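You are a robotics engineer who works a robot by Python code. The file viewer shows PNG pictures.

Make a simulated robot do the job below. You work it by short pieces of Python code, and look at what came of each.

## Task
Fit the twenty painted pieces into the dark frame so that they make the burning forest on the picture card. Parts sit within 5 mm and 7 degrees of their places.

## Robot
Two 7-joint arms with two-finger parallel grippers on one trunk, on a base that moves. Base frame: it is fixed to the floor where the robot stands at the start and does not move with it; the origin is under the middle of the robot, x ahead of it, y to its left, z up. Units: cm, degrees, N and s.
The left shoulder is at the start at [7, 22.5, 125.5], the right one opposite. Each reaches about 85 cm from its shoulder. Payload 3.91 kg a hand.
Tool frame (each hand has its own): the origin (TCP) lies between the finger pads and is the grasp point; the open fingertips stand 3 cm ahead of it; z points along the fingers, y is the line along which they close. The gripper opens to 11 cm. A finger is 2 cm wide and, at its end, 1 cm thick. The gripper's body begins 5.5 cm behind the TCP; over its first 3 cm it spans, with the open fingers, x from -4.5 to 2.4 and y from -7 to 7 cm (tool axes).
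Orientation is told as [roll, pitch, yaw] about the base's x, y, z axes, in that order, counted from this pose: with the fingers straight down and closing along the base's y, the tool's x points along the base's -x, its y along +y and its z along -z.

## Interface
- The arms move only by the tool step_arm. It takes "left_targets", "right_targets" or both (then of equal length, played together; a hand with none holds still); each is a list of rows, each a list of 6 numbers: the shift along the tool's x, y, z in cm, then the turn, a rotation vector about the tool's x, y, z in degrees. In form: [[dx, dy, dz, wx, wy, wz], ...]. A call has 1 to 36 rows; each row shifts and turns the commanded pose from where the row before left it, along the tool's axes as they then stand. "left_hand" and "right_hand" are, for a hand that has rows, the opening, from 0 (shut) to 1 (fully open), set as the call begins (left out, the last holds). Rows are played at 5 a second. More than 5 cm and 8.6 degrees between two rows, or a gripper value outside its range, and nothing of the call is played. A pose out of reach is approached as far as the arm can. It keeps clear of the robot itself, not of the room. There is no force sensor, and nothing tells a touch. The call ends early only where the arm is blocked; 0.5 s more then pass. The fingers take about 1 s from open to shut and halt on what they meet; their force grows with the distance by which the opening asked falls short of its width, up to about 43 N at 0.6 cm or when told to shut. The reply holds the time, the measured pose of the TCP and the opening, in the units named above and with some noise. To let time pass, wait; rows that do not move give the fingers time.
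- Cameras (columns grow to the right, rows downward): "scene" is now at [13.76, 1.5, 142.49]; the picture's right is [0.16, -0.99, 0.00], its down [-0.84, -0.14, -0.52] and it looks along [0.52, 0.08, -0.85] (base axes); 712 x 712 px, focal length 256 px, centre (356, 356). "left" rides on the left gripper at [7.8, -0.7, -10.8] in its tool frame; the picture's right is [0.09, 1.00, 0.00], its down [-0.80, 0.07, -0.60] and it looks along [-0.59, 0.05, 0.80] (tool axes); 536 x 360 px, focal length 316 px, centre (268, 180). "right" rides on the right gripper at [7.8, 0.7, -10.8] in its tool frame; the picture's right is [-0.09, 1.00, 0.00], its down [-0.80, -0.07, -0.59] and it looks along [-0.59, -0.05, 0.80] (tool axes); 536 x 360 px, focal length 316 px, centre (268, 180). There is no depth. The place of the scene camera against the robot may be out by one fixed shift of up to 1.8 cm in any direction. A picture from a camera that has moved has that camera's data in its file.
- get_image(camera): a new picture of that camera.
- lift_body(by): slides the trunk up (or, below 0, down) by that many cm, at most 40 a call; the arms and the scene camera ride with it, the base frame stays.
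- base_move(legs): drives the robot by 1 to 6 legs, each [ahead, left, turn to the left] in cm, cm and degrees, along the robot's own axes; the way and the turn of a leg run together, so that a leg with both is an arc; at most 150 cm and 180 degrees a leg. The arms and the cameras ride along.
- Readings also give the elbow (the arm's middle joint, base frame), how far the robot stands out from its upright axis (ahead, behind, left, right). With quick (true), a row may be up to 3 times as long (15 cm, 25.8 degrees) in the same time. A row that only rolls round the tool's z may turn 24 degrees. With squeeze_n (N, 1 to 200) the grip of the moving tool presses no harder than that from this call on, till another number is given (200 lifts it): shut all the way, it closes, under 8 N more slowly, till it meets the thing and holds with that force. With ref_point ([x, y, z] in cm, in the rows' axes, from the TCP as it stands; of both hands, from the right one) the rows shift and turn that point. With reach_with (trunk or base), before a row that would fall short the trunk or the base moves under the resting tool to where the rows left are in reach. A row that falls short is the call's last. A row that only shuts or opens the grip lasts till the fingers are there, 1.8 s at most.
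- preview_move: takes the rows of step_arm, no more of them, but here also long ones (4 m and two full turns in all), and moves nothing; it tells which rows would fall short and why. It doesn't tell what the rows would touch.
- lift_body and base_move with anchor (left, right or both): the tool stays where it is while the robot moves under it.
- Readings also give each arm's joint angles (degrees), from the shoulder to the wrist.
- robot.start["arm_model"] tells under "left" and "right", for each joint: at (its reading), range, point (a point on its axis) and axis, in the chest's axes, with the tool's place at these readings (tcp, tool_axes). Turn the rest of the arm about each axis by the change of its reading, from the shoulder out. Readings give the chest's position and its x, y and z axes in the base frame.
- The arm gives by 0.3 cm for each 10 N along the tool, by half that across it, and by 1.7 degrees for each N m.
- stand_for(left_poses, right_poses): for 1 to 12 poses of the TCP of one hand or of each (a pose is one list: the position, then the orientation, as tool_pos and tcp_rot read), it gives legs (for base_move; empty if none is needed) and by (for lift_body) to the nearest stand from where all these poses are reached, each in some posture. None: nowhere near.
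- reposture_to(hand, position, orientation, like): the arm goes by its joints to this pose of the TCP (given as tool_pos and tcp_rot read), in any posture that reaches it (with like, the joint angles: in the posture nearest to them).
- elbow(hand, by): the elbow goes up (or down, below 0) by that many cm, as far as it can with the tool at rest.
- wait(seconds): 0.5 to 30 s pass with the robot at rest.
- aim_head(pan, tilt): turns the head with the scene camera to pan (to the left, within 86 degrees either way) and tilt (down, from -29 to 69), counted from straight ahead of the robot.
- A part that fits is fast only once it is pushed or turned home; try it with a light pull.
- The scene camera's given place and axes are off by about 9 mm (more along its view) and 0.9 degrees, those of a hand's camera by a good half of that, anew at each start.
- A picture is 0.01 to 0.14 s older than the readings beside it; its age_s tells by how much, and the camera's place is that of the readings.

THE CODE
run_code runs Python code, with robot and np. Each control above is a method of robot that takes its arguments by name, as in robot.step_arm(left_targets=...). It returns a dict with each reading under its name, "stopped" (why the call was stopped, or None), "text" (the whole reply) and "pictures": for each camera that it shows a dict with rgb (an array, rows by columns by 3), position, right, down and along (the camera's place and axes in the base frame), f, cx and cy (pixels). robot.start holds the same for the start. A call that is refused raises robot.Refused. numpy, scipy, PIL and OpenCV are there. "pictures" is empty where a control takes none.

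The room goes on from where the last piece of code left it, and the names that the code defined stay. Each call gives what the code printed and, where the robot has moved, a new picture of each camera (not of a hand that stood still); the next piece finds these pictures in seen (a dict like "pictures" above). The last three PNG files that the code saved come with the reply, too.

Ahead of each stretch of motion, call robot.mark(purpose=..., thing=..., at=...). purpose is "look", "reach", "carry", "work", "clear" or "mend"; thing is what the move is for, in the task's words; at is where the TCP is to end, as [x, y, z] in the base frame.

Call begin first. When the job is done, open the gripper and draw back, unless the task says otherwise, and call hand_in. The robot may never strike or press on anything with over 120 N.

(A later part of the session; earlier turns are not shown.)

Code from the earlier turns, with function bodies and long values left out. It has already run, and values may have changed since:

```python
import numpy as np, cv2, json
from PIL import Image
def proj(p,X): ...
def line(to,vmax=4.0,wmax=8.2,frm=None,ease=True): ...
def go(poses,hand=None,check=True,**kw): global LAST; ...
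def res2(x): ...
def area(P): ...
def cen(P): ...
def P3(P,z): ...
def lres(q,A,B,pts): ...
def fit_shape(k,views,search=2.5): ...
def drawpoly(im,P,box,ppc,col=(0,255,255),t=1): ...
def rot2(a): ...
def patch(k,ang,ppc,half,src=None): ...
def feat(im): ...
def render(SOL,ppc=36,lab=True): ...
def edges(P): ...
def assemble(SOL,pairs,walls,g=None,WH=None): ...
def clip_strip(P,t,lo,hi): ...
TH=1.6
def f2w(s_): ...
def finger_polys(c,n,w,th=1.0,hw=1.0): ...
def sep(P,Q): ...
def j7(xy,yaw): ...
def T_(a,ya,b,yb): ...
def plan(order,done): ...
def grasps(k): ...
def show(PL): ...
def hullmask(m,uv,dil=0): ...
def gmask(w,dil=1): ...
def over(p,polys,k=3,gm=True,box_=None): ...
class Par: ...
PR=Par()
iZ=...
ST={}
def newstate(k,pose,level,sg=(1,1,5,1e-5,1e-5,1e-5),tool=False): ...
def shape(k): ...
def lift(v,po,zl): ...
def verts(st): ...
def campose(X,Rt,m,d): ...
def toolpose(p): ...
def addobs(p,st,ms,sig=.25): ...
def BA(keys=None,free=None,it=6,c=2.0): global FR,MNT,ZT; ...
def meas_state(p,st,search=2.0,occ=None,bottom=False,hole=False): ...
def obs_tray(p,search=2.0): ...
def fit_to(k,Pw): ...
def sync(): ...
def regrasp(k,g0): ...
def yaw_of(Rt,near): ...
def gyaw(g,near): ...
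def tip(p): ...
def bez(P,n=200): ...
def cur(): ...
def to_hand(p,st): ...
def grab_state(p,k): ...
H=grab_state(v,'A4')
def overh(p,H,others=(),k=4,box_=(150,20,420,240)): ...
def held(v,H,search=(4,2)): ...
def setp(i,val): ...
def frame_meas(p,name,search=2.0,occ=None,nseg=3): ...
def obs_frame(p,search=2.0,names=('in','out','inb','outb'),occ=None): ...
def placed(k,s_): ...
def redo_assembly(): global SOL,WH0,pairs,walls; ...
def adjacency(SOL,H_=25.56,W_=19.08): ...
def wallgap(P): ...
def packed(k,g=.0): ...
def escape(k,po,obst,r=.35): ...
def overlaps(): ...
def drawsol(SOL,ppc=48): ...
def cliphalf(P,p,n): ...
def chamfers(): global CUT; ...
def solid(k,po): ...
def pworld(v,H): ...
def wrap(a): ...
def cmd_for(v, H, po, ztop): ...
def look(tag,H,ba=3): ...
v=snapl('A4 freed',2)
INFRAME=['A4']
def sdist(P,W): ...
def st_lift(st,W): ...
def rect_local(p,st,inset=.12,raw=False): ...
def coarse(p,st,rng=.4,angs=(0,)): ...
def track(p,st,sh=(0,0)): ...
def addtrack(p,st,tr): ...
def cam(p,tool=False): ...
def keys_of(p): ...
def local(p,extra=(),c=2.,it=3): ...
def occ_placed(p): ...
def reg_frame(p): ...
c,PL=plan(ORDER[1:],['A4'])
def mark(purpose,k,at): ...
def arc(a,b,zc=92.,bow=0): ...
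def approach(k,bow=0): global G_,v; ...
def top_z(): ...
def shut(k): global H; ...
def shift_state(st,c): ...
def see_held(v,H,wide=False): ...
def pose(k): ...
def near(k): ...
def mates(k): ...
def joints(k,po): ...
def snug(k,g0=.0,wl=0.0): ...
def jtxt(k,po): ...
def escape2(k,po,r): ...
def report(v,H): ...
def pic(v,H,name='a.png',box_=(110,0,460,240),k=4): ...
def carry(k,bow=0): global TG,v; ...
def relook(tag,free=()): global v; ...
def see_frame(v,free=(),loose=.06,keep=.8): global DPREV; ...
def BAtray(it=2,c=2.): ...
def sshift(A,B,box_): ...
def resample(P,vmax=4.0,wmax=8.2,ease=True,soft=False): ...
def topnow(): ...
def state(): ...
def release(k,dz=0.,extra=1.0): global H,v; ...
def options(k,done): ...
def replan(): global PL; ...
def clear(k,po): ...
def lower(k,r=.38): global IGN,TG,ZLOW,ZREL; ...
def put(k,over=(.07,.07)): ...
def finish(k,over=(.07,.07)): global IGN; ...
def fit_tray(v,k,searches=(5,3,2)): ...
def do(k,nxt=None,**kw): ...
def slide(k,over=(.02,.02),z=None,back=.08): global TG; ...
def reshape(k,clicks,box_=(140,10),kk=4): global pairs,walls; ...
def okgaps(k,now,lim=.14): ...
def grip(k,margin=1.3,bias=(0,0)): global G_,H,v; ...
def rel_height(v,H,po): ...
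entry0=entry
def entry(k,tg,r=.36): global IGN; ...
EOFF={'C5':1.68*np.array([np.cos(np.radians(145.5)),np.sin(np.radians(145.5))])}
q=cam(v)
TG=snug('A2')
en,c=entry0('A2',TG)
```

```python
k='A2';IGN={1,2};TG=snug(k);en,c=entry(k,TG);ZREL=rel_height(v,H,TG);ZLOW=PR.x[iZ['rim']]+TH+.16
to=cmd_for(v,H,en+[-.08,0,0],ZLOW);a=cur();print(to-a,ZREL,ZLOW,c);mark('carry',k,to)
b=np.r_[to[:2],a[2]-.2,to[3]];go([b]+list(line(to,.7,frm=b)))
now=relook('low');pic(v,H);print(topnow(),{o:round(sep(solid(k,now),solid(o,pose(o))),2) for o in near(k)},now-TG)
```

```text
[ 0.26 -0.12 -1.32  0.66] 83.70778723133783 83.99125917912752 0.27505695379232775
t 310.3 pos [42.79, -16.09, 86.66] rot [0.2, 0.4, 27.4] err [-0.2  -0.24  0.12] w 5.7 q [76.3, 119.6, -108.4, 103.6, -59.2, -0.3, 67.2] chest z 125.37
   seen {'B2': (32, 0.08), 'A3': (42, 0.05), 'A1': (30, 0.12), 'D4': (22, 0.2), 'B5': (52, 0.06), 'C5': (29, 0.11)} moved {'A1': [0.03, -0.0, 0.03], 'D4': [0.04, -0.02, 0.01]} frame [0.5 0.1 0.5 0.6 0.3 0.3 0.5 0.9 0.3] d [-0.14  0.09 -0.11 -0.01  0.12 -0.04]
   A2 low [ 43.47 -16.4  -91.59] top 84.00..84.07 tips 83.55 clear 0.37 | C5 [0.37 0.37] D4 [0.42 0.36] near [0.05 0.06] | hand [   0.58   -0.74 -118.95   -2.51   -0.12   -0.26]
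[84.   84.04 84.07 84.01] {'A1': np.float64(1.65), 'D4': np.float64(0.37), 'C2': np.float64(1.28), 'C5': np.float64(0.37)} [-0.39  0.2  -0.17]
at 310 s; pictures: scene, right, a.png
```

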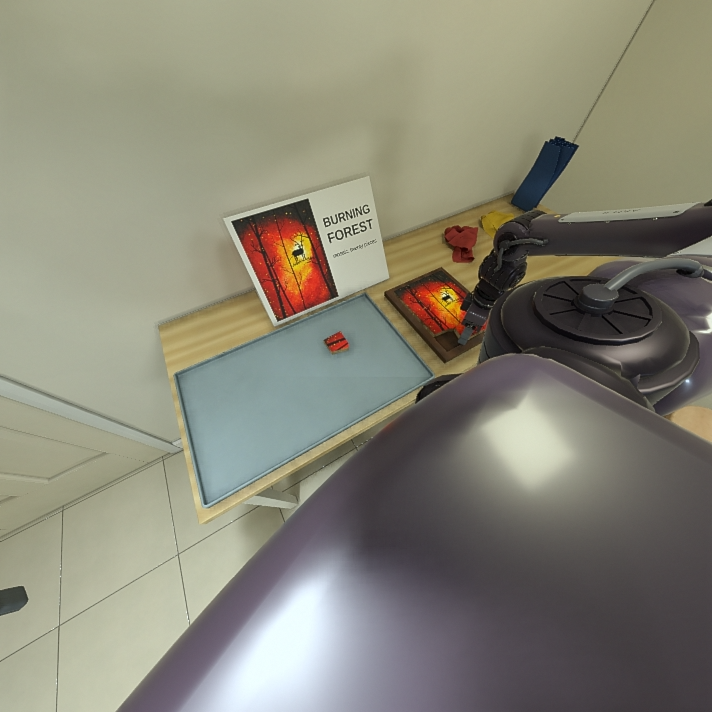

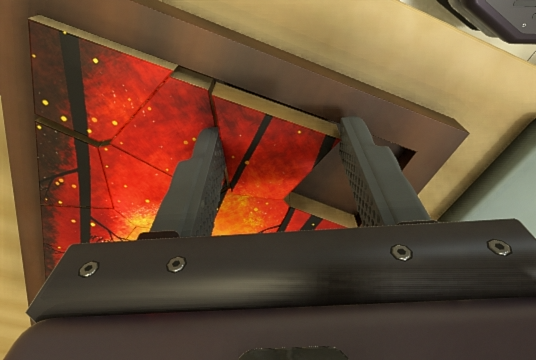

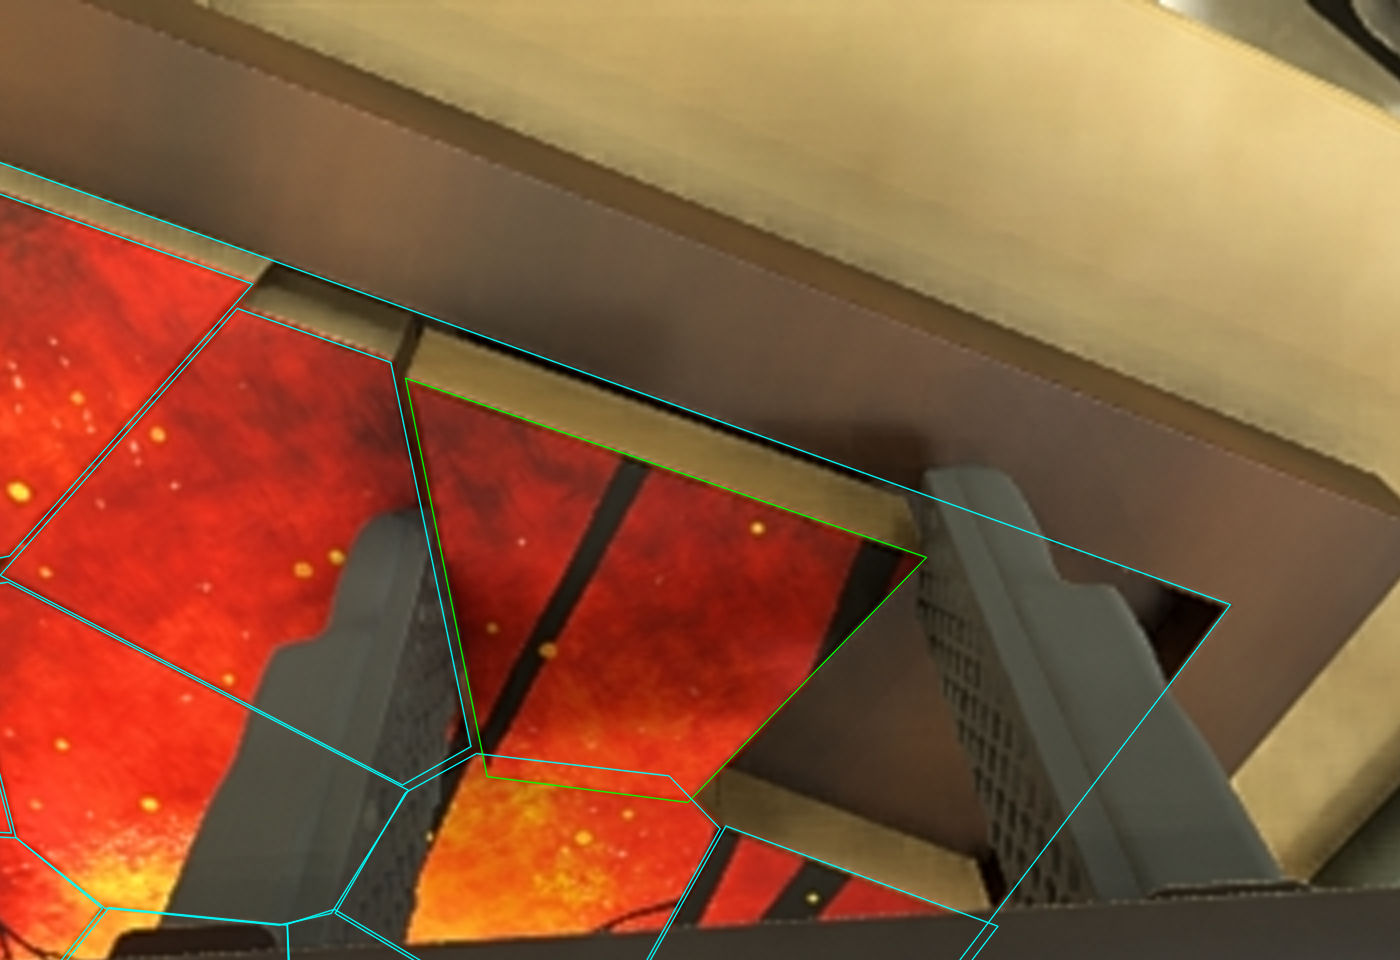

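```python
now=slide('A2',(.06,.03),back=.05);pic(v,H,'b.png');print(topnow(),wallgap(solid(k,now)),now-packed(k))
if okgaps(k,now) and wallgap(solid(k,now))[1:3].min()>.15 and topnow().mean()<83.83:
    IGN=set();release(k);state()
```

```text
slide by [ 0.46 -0.21 -0.32  0.16] extra [ 0.06 -0.03]
t 311.7 pos [43.13, -16.21, 86.27] rot [0.0, 0.3, 27.8] err [-0.27 -0.2   0.05] w 5.74 q [78.6, 118.7, -110.1, 102.2, -59.6, -0.9, 66.1] chest z 125.53
   seen {'B2': (34, 0.05), 'A3': (40, 0.06), 'A1': (30, 0.06), 'D4': (17, 0.11), 'B5': (52, 0.08), 'C5': (24, 0.12)} moved {'A1': [0.03, -0.01, -0.26], 'D4': [0.05, 0.02, -0.09]} frame [0.2 0.1 0.4 0.4 0.3 0.3 0.2 0.3 0.6 0.1] d [-0.08  0.05 -0.    0.14  0.2   0.03]
   A2 slid [ 43.89 -16.55 -91.12] top 83.72..83.78 tips 83.27 clear 0.04 | C5 [0.04 0.07] D4 [0.09 0.07] near [0.44 0.5 ] | hand [   0.58   -0.74 -118.95   -2.51   -0.12   -0.26]
[83.72 83.76 83.78 83.73] [20.39  5.32  0.44  7.78] [-0.05 -0.06  0.53]
t 312.9 pos [43.08, -16.2, 86.26] rot [-0.1, 0.3, 27.8] err [-0.32 -0.19  0.04] w 6.71 q [78.5, 118.8, -110.2, 102.2, -59.6, -1.0, 66.2] chest z 125.52
   seen {'B2': (30, 0.07), 'A3': (42, 0.05), 'A1': (16, 0.04), 'D4': (29, 0.04), 'B5': (52, 0.08), 'C5': (24, 0.16)} moved {'C5': [0.03, -0.04, -0.12]} frame [0.3 0.1 0.3 0.3 0.3 0.3 0.2 0.6 0.1] d [-0.08  0.05  0.    0.1   0.2   0.05]
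   A2 laid [ 43.9  -16.57 -90.59] match 0.93 shift on release [ 0.01 -0.03  0.52] dz,tilt [ 0.04  0.27 -0.06] | C5 [0.03 0.12] D4 [0.07 0.07] near [0.42 0.54]
A1 vs packed [ 0.01  0.01 -0.6 ] A3 [0.08 0.04] B2 [-0.    0.03] C1 [-0.05 -0.07] C3 [ 0.   -0.09] D4 [ 0.07 -0.02] C5 [0.03 0.  ] B5 [0.38 0.35]
D4 vs packed [0.01 0.03 0.52] A1 [-0.02  0.07] A2 [0.07 0.07] C2 [0.05 0.05] C3 [-0.11 -0.13] C5 [0.19 0.18]
C2 vs packed [-0.17  0.07  0.21] D4 [0.05 0.05] A5 [0.1  0.08] left [0.36 0.37]
B5 vs packed [-0.47 -0.03 -0.08] C5 [0.05 0.03] A1 [0.36 0.39] A3 [0.42 0.42] near [0.06 0.05] right [-0.01 -0.02]
C5 vs packed [-0.06 -0.18 -0.08] D4 [0.18 0.19] A1 [0.   0.03] A2 [0.12 0.03] B5 [0.03 0.05] near [0.44 0.44]
A2 vs packed [-0.04 -0.09  1.06] C5 [0.03 0.12] D4 [0.07 0.07] near [0.42 0.54]
at 313 s; pictures: scene, right, b.png, a.png
```

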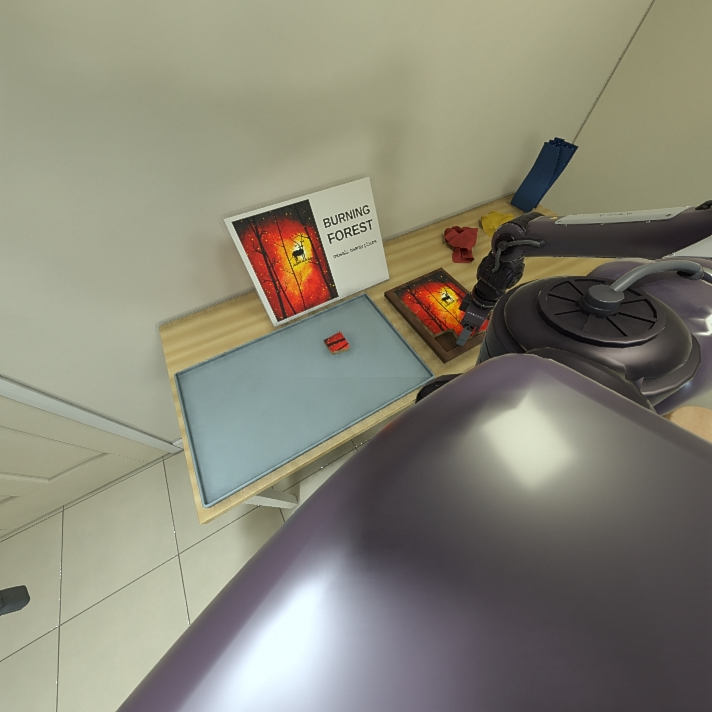

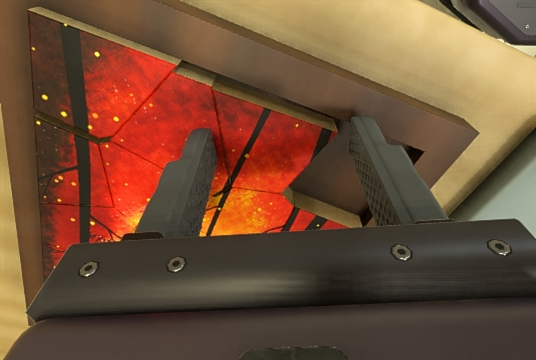

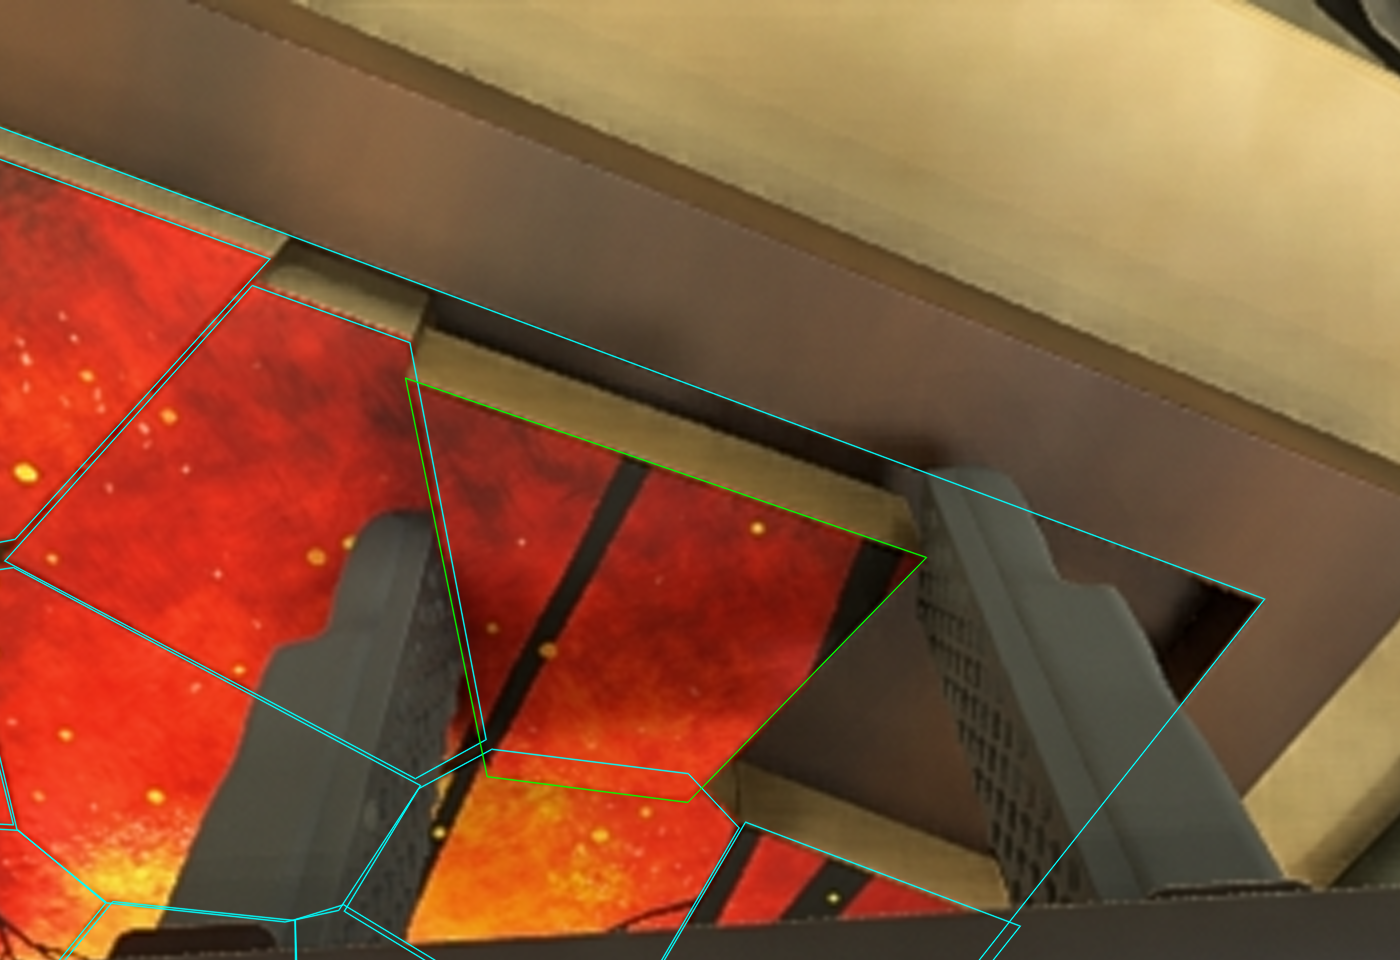

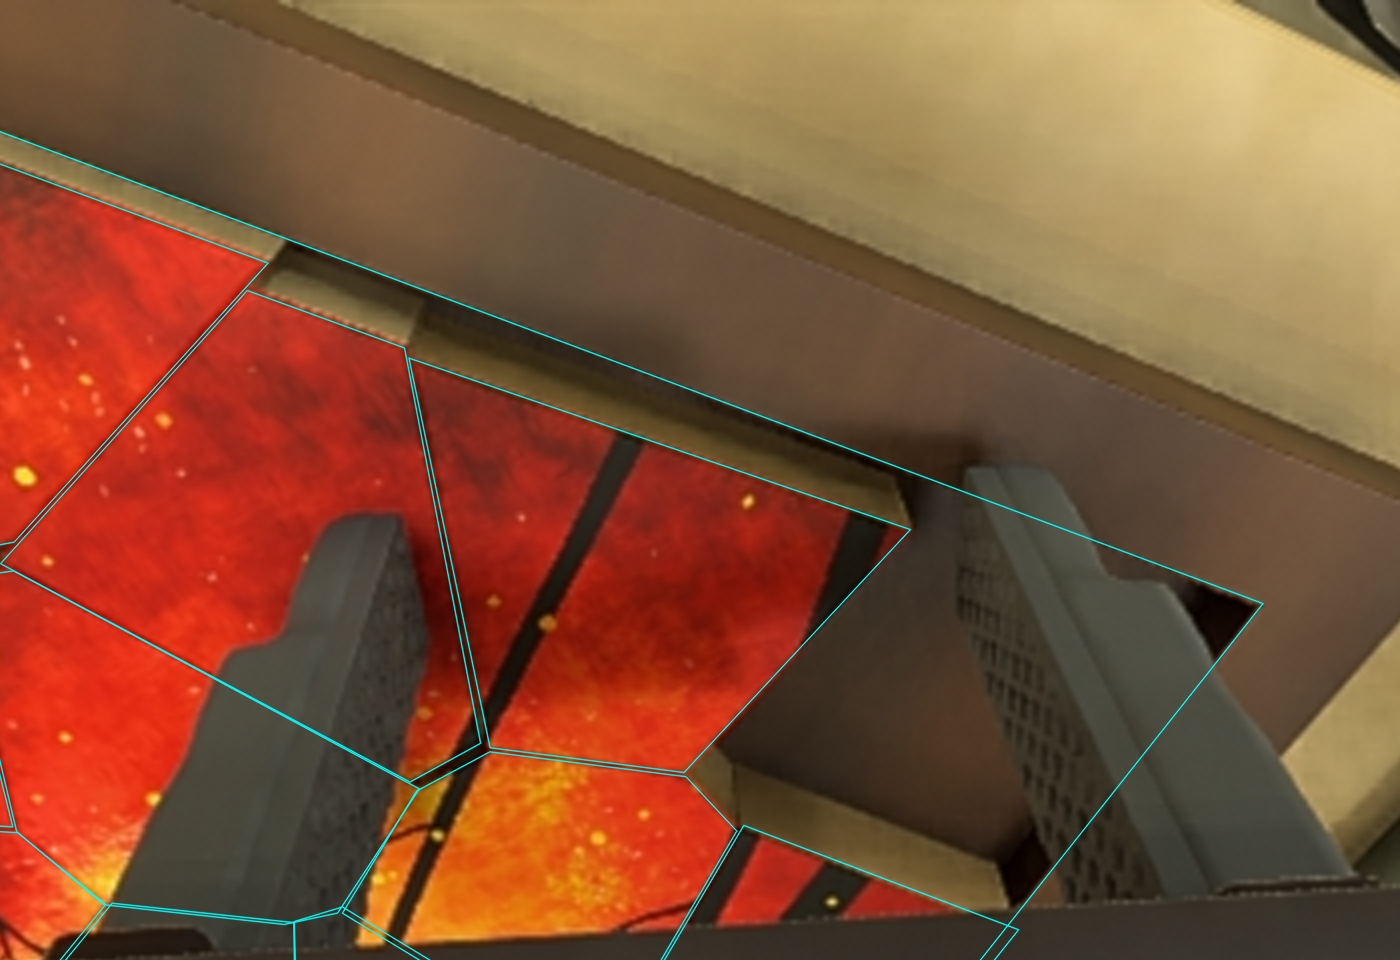

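```python
replan();show(PL);approach('B4')
q=cam(v);print(((proj(q,verts(ST['B4']))-(140,10))*4).round())
Image.fromarray(overh(v,None,[],4,(140,10,430,235))).save('b.png')
```

```text
B4 e4 e2 w 5.57 al 5 off 0.03 yaw -355 -> -268 DROP clear 9.0
t 316.7 pos [58.54, 16.6, 87.17] rot [-0.2, 0.0, 5.5] err [-0.15 -0.25 -0.05] w 7.14 q [76.7, 66.2, -95.8, 99.7, -73.1, -8.4, 138.9] chest z 125.62
B4 edges 4 of 5 worst 0.16 d [-0.11 -0.   -0.04  0.    0.04 -0.04]
[[772. 297.]
 [398. 227.]
 [357. 317.]
 [383. 634.]
 [761. 608.]]
at 317 s; pictures: scene, right, a.png, b.png
```

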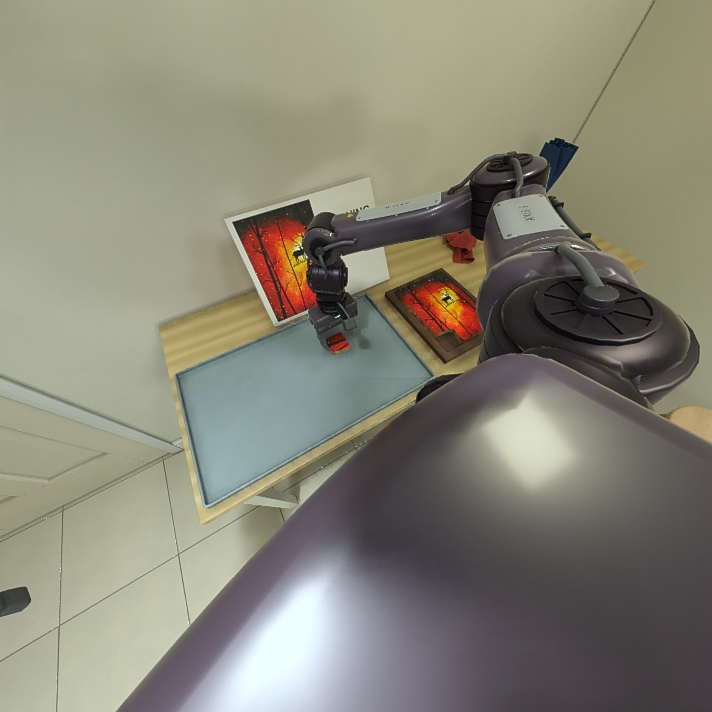

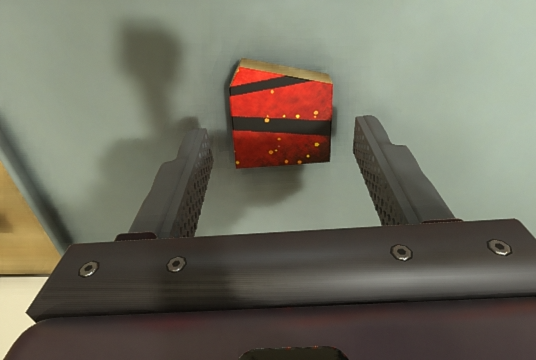

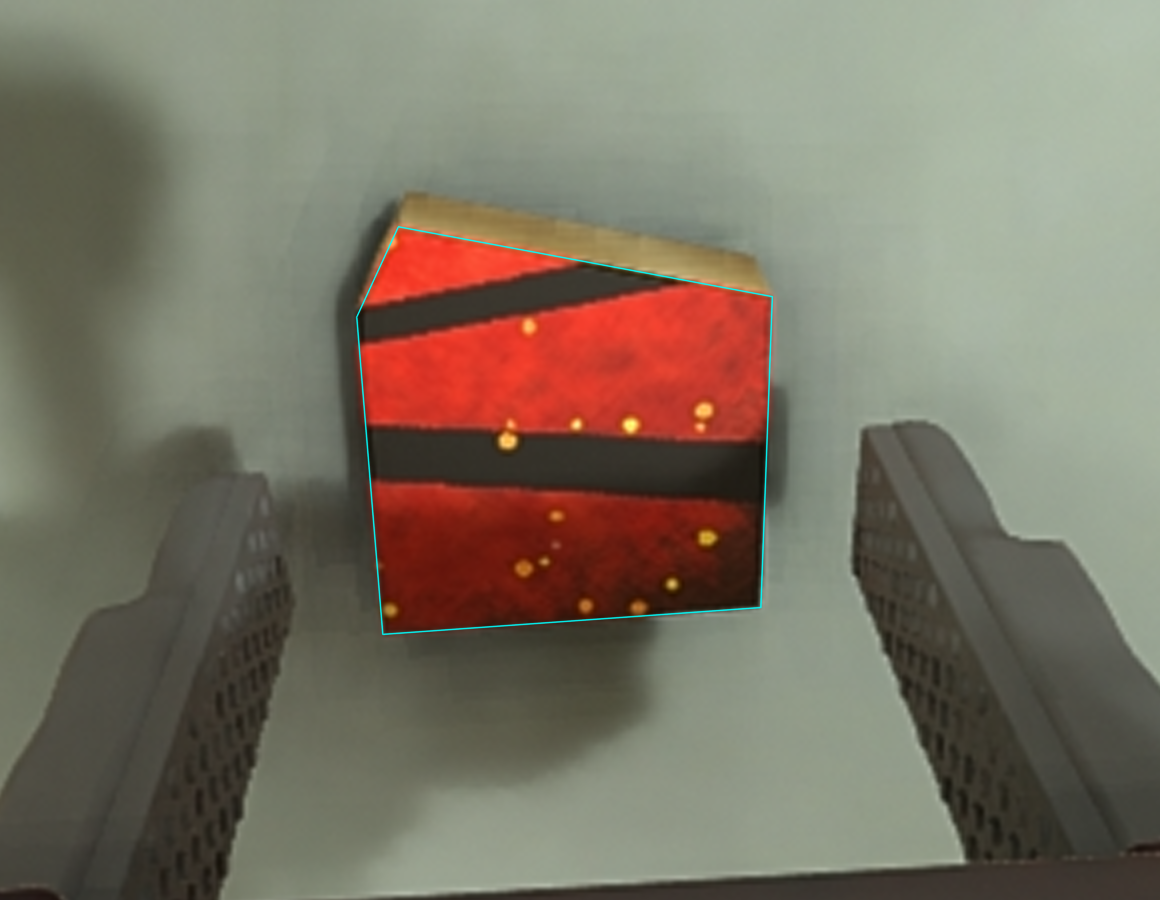

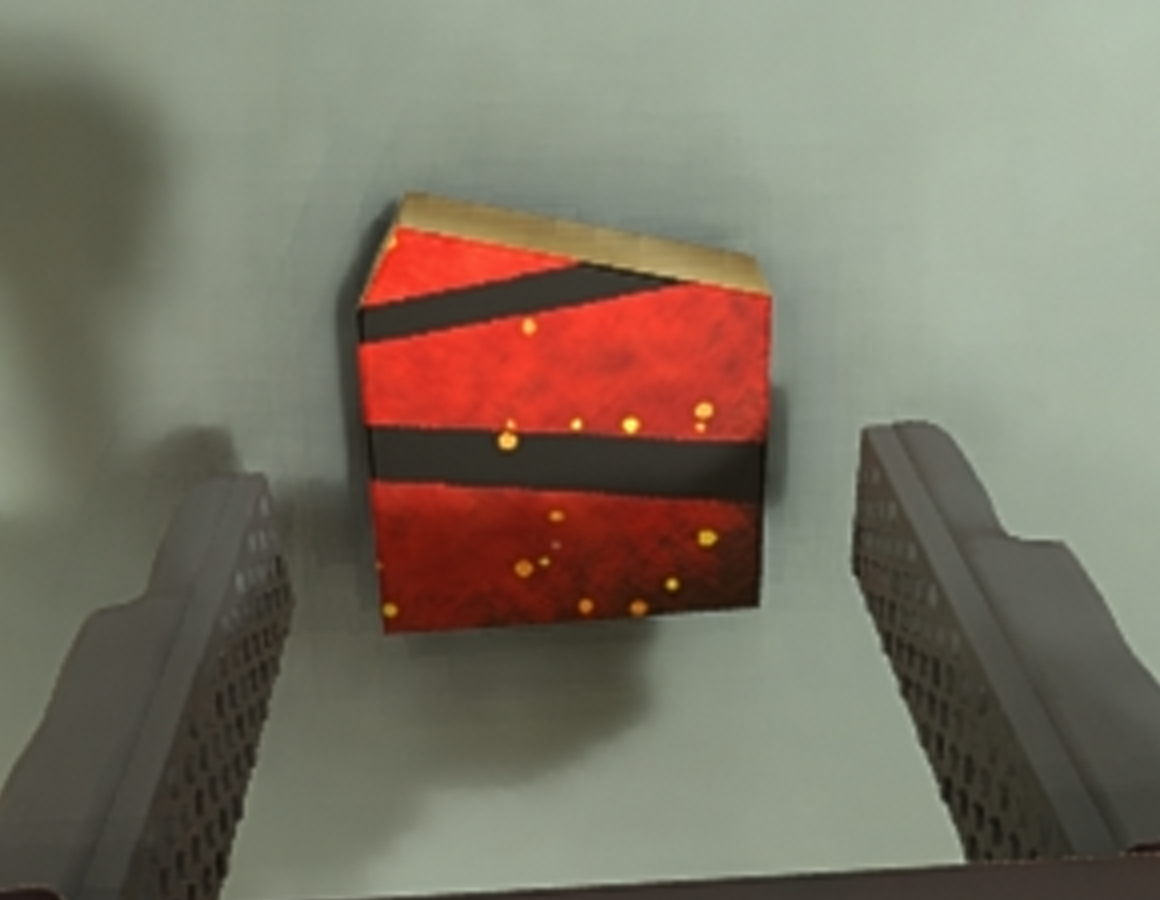

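```python
IGN={1,2};TG=snug('B4');en,c=entry0('B4',TG);print(TG,en-TG,c);EOFF['B4']=np.array([-.2,.25]);IGN=set()
grip('B4');carry('B4')
```

```text
[ 44.27 -11.46  86.77] [-0.22  0.29  0.  ] 0.22529519512926835
t 318.0 pos [58.73, 16.51, 84.85] rot [0.2, 0.2, 4.9] err [-0.11 -0.35  0.02] w 6.99 q [74.0, 65.0, -96.4, 97.1, -69.6, -9.1, 137.7] chest z 125.62
B4 match 0.96 edges 4 worst 0.1 d [-0.11  0.06  0.01 -0.01 -0.02  0.06] grip error [ 0.03 -0.02  0.12 -0.44]
t 319.6 pos [58.71, 16.51, 84.84] rot [0.0, 0.0, 4.9] err [-0.13 -0.35  0.01] w 5.5 q [73.9, 64.8, -96.4, 97.1, -69.9, -9.4, 137.9] chest z 125.62
width 5.5 expected 5.57
target [ 44.26 -11.46  86.76] packed [ 44.45 -11.42  86.26] entry clear 0.19 D4 [0.1  0.09] C2 [-0.01  0.06] A2 [ 0.08 -0.01] left [0.46 0.51] near [0.31 0.34]
t 323.0 pos [43.98, -11.19, 88.0] rot [0.0, -0.1, 91.4] err [-0.19 -0.17 -0.06] w 5.5 q [73.9, 118.2, -103.3, 111.4, -61.5, -2.6, 12.1] chest z 125.2
   in hand (np.float32(0.9389718), np.float64(-0.041666666666666664), np.float64(-0.08333333333333333), np.float64(0.0))
   seen {'D5': (36, 0.08), 'C3': (48, 0.09), 'A5': (56, 0.06), 'D4': (38, 0.1), 'C2': (29, 0.05), 'A2': (17, 0.13)} moved {'C3': [0.03, 0.01, -0.11], 'D4': [-0.05, 0.02, 0.33]} frame [0.3 0.5 0.4 0.2 0.3] d [-0.1  -0.05 -0.09  0.16 -0.01  0.25]
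   B4 above [ 43.96 -11.3   86.46] top 85.17..85.23 tips 84.91 clear 0.02 | D4 [0.4  0.38] C2 [0.35 0.37] A2 [0.2  0.07] left [0.3  0.33] near [0.02 0.02] | hand [-0.08 -0.07 -5.19 -2.7   0.23  0.11]
at 323 s; pictures: scene, right, a.png
```

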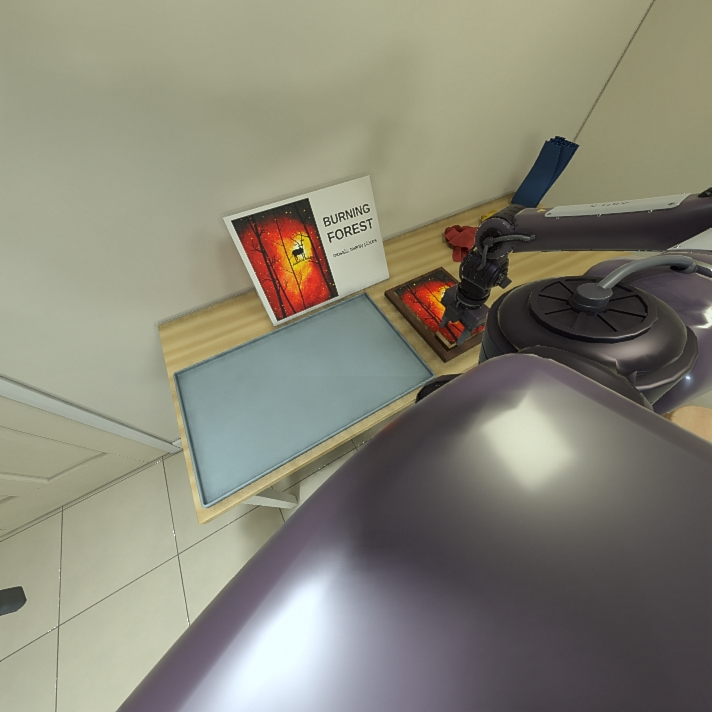

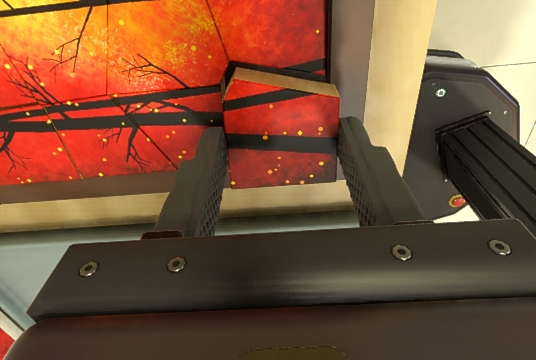

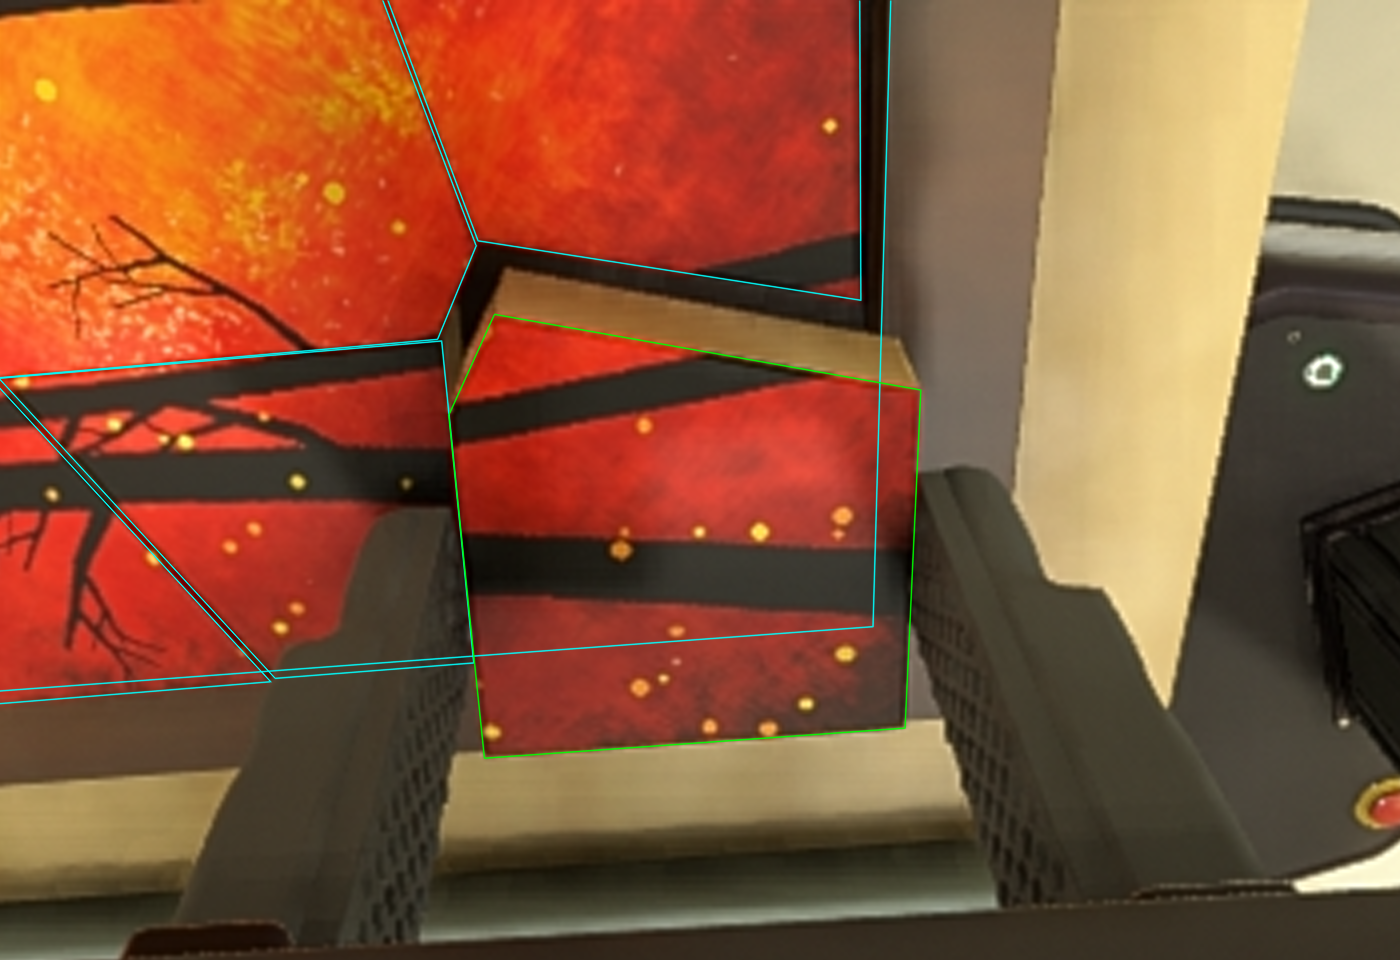

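```python
k='B4';IGN={1,2};TG=snug(k);en=TG+[-.26,.36,0];ZREL=rel_height(v,H,TG);ZLOW=PR.x[iZ['rim']]+TH+.16
to=cmd_for(v,H,en,ZLOW);a=cur();print(to-a,ZREL,ZLOW,clear(k,en));mark('carry',k,to)
b=np.r_[to[:2],a[2]-.2,to[3]];go([b]+list(line(to,.7,frm=b)))
now=relook('low');pic(v,H);print(topnow(),{o:round(sep(solid(k,now),solid(o,pose(o))),2) for o in near(k)},now-TG)
```

```text
[ 0.07  0.19 -1.21  0.41] 83.51387639641213 83.99125917912752 0.27338537521359557
t 324.4 pos [44.07, -10.96, 86.96] rot [0.2, -0.1, 91.9] err [-0.17 -0.13  0.11] w 5.5 q [73.5, 116.8, -105.2, 110.6, -59.3, -3.1, 11.9] chest z 125.2
   seen {'D5': (23, 0.1), 'C3': (45, 0.1), 'A5': (52, 0.07), 'D4': (39, 0.06), 'C2': (26, 0.06), 'A2': (16, 0.18)} moved {} frame [0.2 0.3 0.6 0.5 0.3 0.1 0.2] d [-0.16 -0.1  -0.18  0.25 -0.14  0.2 ]
   B4 low [ 43.98 -11.12  86.91] top 84.04..84.11 tips 83.78 clear 0.27 | D4 [0.45 0.44] C2 [0.32 0.39] A2 [0.37 0.27] left [0.1  0.17] near [0.03 0.07] | hand [-0.07 -0.07 -5.19 -2.7   0.24  0.09]
[84.06 84.04 84.05 84.1  84.11] {'D4': np.float64(0.44), 'C2': np.float64(0.32), 'A2': np.float64(0.27)} [-0.31  0.35  0.04]
at 324 s; pictures: scene, right, a.png
```

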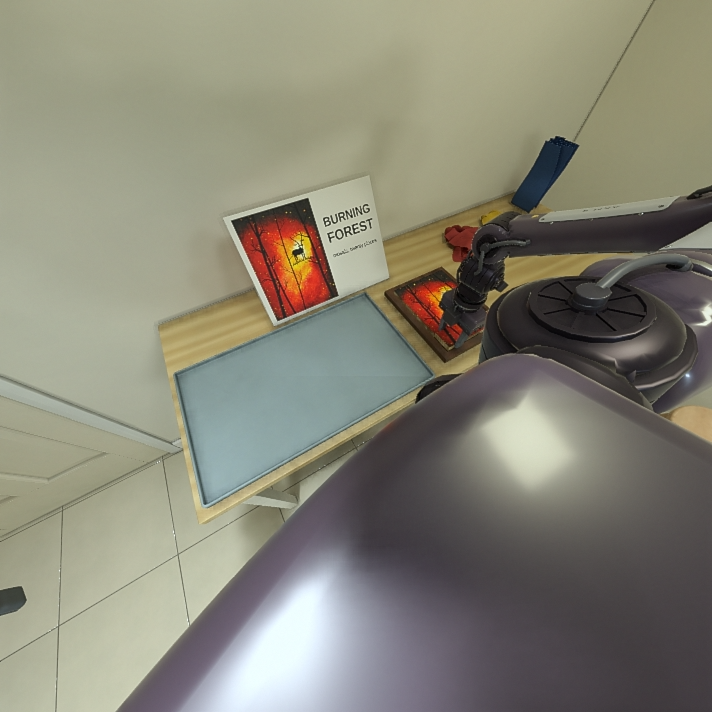

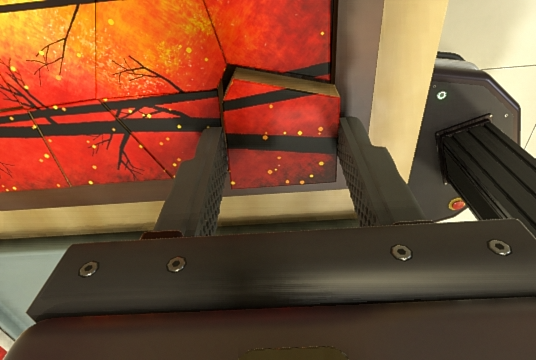

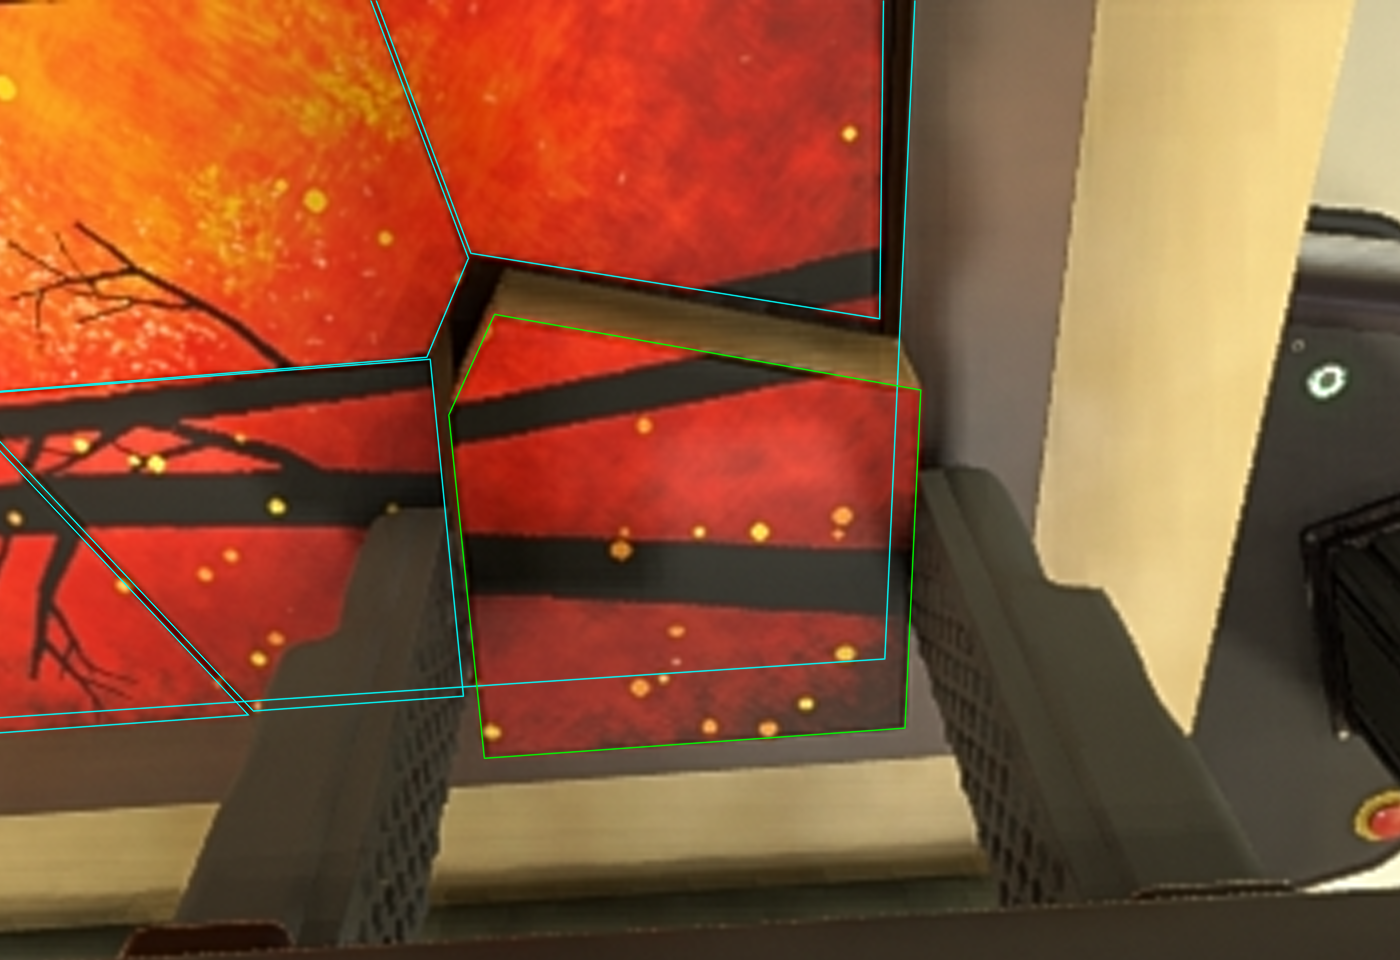

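```python
po=TG+[.05,.04,-.3];zt=topnow().mean();a=cur()
b=cmd_for(v,H,po,zt);e=cmd_for(v,H,po+[-.02,.02,0],ZREL);print(b-a,e-a);mark('work',k,e)
go(list(line(b,.25))+[b,(b+e)/2,e])
now=relook('slid',near(k));pic(v,H,'b.png');print(topnow(),wallgap(solid(k,now)),now-packed(k))
if wallgap(solid(k,now))[1:3].min()>.12 and topnow().mean()<83.72 and np.ptp(topnow())<.2:
    IGN=set();release(k);state()
```

```text
[ 0.36 -0.31  0.   -0.34] [ 0.34 -0.29 -0.56 -0.34]
t 325.7 pos [44.28, -11.2, 86.36] rot [0.2, -0.1, 91.9] err [-0.3  -0.08  0.07] w 5.5 q [73.2, 115.7, -105.9, 109.3, -58.3, -2.9, 11.7] chest z 125.2
   seen {'D5': (27, 0.11), 'C3': (45, 0.09), 'A5': (54, 0.05), 'D4': (46, 0.13), 'C2': (24, 0.03), 'A2': (9, 0.16)} moved {'C2': [0.08, 0.03, 0.32]} frame [0.1 0.2 0.3 0.4 0.3 0.1 0.1] d [-0.04 -0.03 -0.13  0.26 -0.17  0.12]
   B4 slid [ 44.31 -11.29  86.84] top 83.48..83.56 tips 83.23 clear 0.06 | D4 [0.07 0.06] C2 [0.08 0.11] A2 [0.28 0.15] left [0.28 0.35] near [0.36 0.39] | hand [-0.07 -0.07 -5.19 -2.7   0.25  0.1 ]
[83.51 83.48 83.49 83.54 83.56] [19.93  0.28  0.36 13.19] [-0.14  0.13  0.57]
t 326.6 pos [44.3, -11.2, 86.37] rot [0.3, -0.1, 91.3] err [-0.28 -0.08  0.08] w 6.49 q [73.3, 115.6, -105.9, 109.2, -58.4, -2.8, 12.2] chest z 125.2
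   seen {'D5': (30, 0.1), 'C3': (44, 0.07), 'A5': (54, 0.07), 'D4': (46, 0.12), 'C2': (21, 0.06), 'A2': (19, 0.16)} moved {'C2': [0.04, -0.0, -0.11]} frame [0.1 0.2 0.2 0.4 0.3 0.1 0.1] d [-0.03 -0.01 -0.14  0.26 -0.22  0.19]
   B4 laid [ 44.31 -11.25  86.33] match 0.95 shift on release [ 0.    0.04 -0.51] dz,tilt [-0.    0.11  0.37] | D4 [0.1  0.08] C2 [0.13 0.13] A2 [0.3  0.15] left [0.27 0.28] near [0.39 0.38]
D4 vs packed [-0.06  0.08  0.7 ] A1 [0.03 0.12] A2 [0.05 0.05] B4 [0.08 0.1 ] C2 [0.03 0.01] C3 [-0.03 -0.  ] C5 [0.18 0.17]
C2 vs packed [-0.02  0.1   0.57] D4 [0.01 0.03] A5 [0.01 0.04] B4 [0.13 0.13] left [0.34 0.37]
B5 vs packed [-0.47 -0.03 -0.09] C5 [0.08 0.05] A1 [0.35 0.38] A3 [0.41 0.42] near [0.05 0.05] right [-0.01 -0.01]
C5 vs packed [-0.09 -0.14  0.04] D4 [0.17 0.18] A1 [0.03 0.07] A2 [0.13 0.01] B5 [0.05 0.08] near [0.41 0.41]
A2 vs packed [-0.08 -0.05  1.38] B4 [0.15 0.3 ] C5 [0.02 0.13] D4 [0.05 0.05] near [0.36 0.52]
B4 vs packed [-0.14  0.17  0.07] D4 [0.1  0.08] C2 [0.13 0.13] A2 [0.3  0.15] left [0.27 0.28] near [0.39 0.38]
at 327 s; pictures: scene, right, b.png, a.png
```

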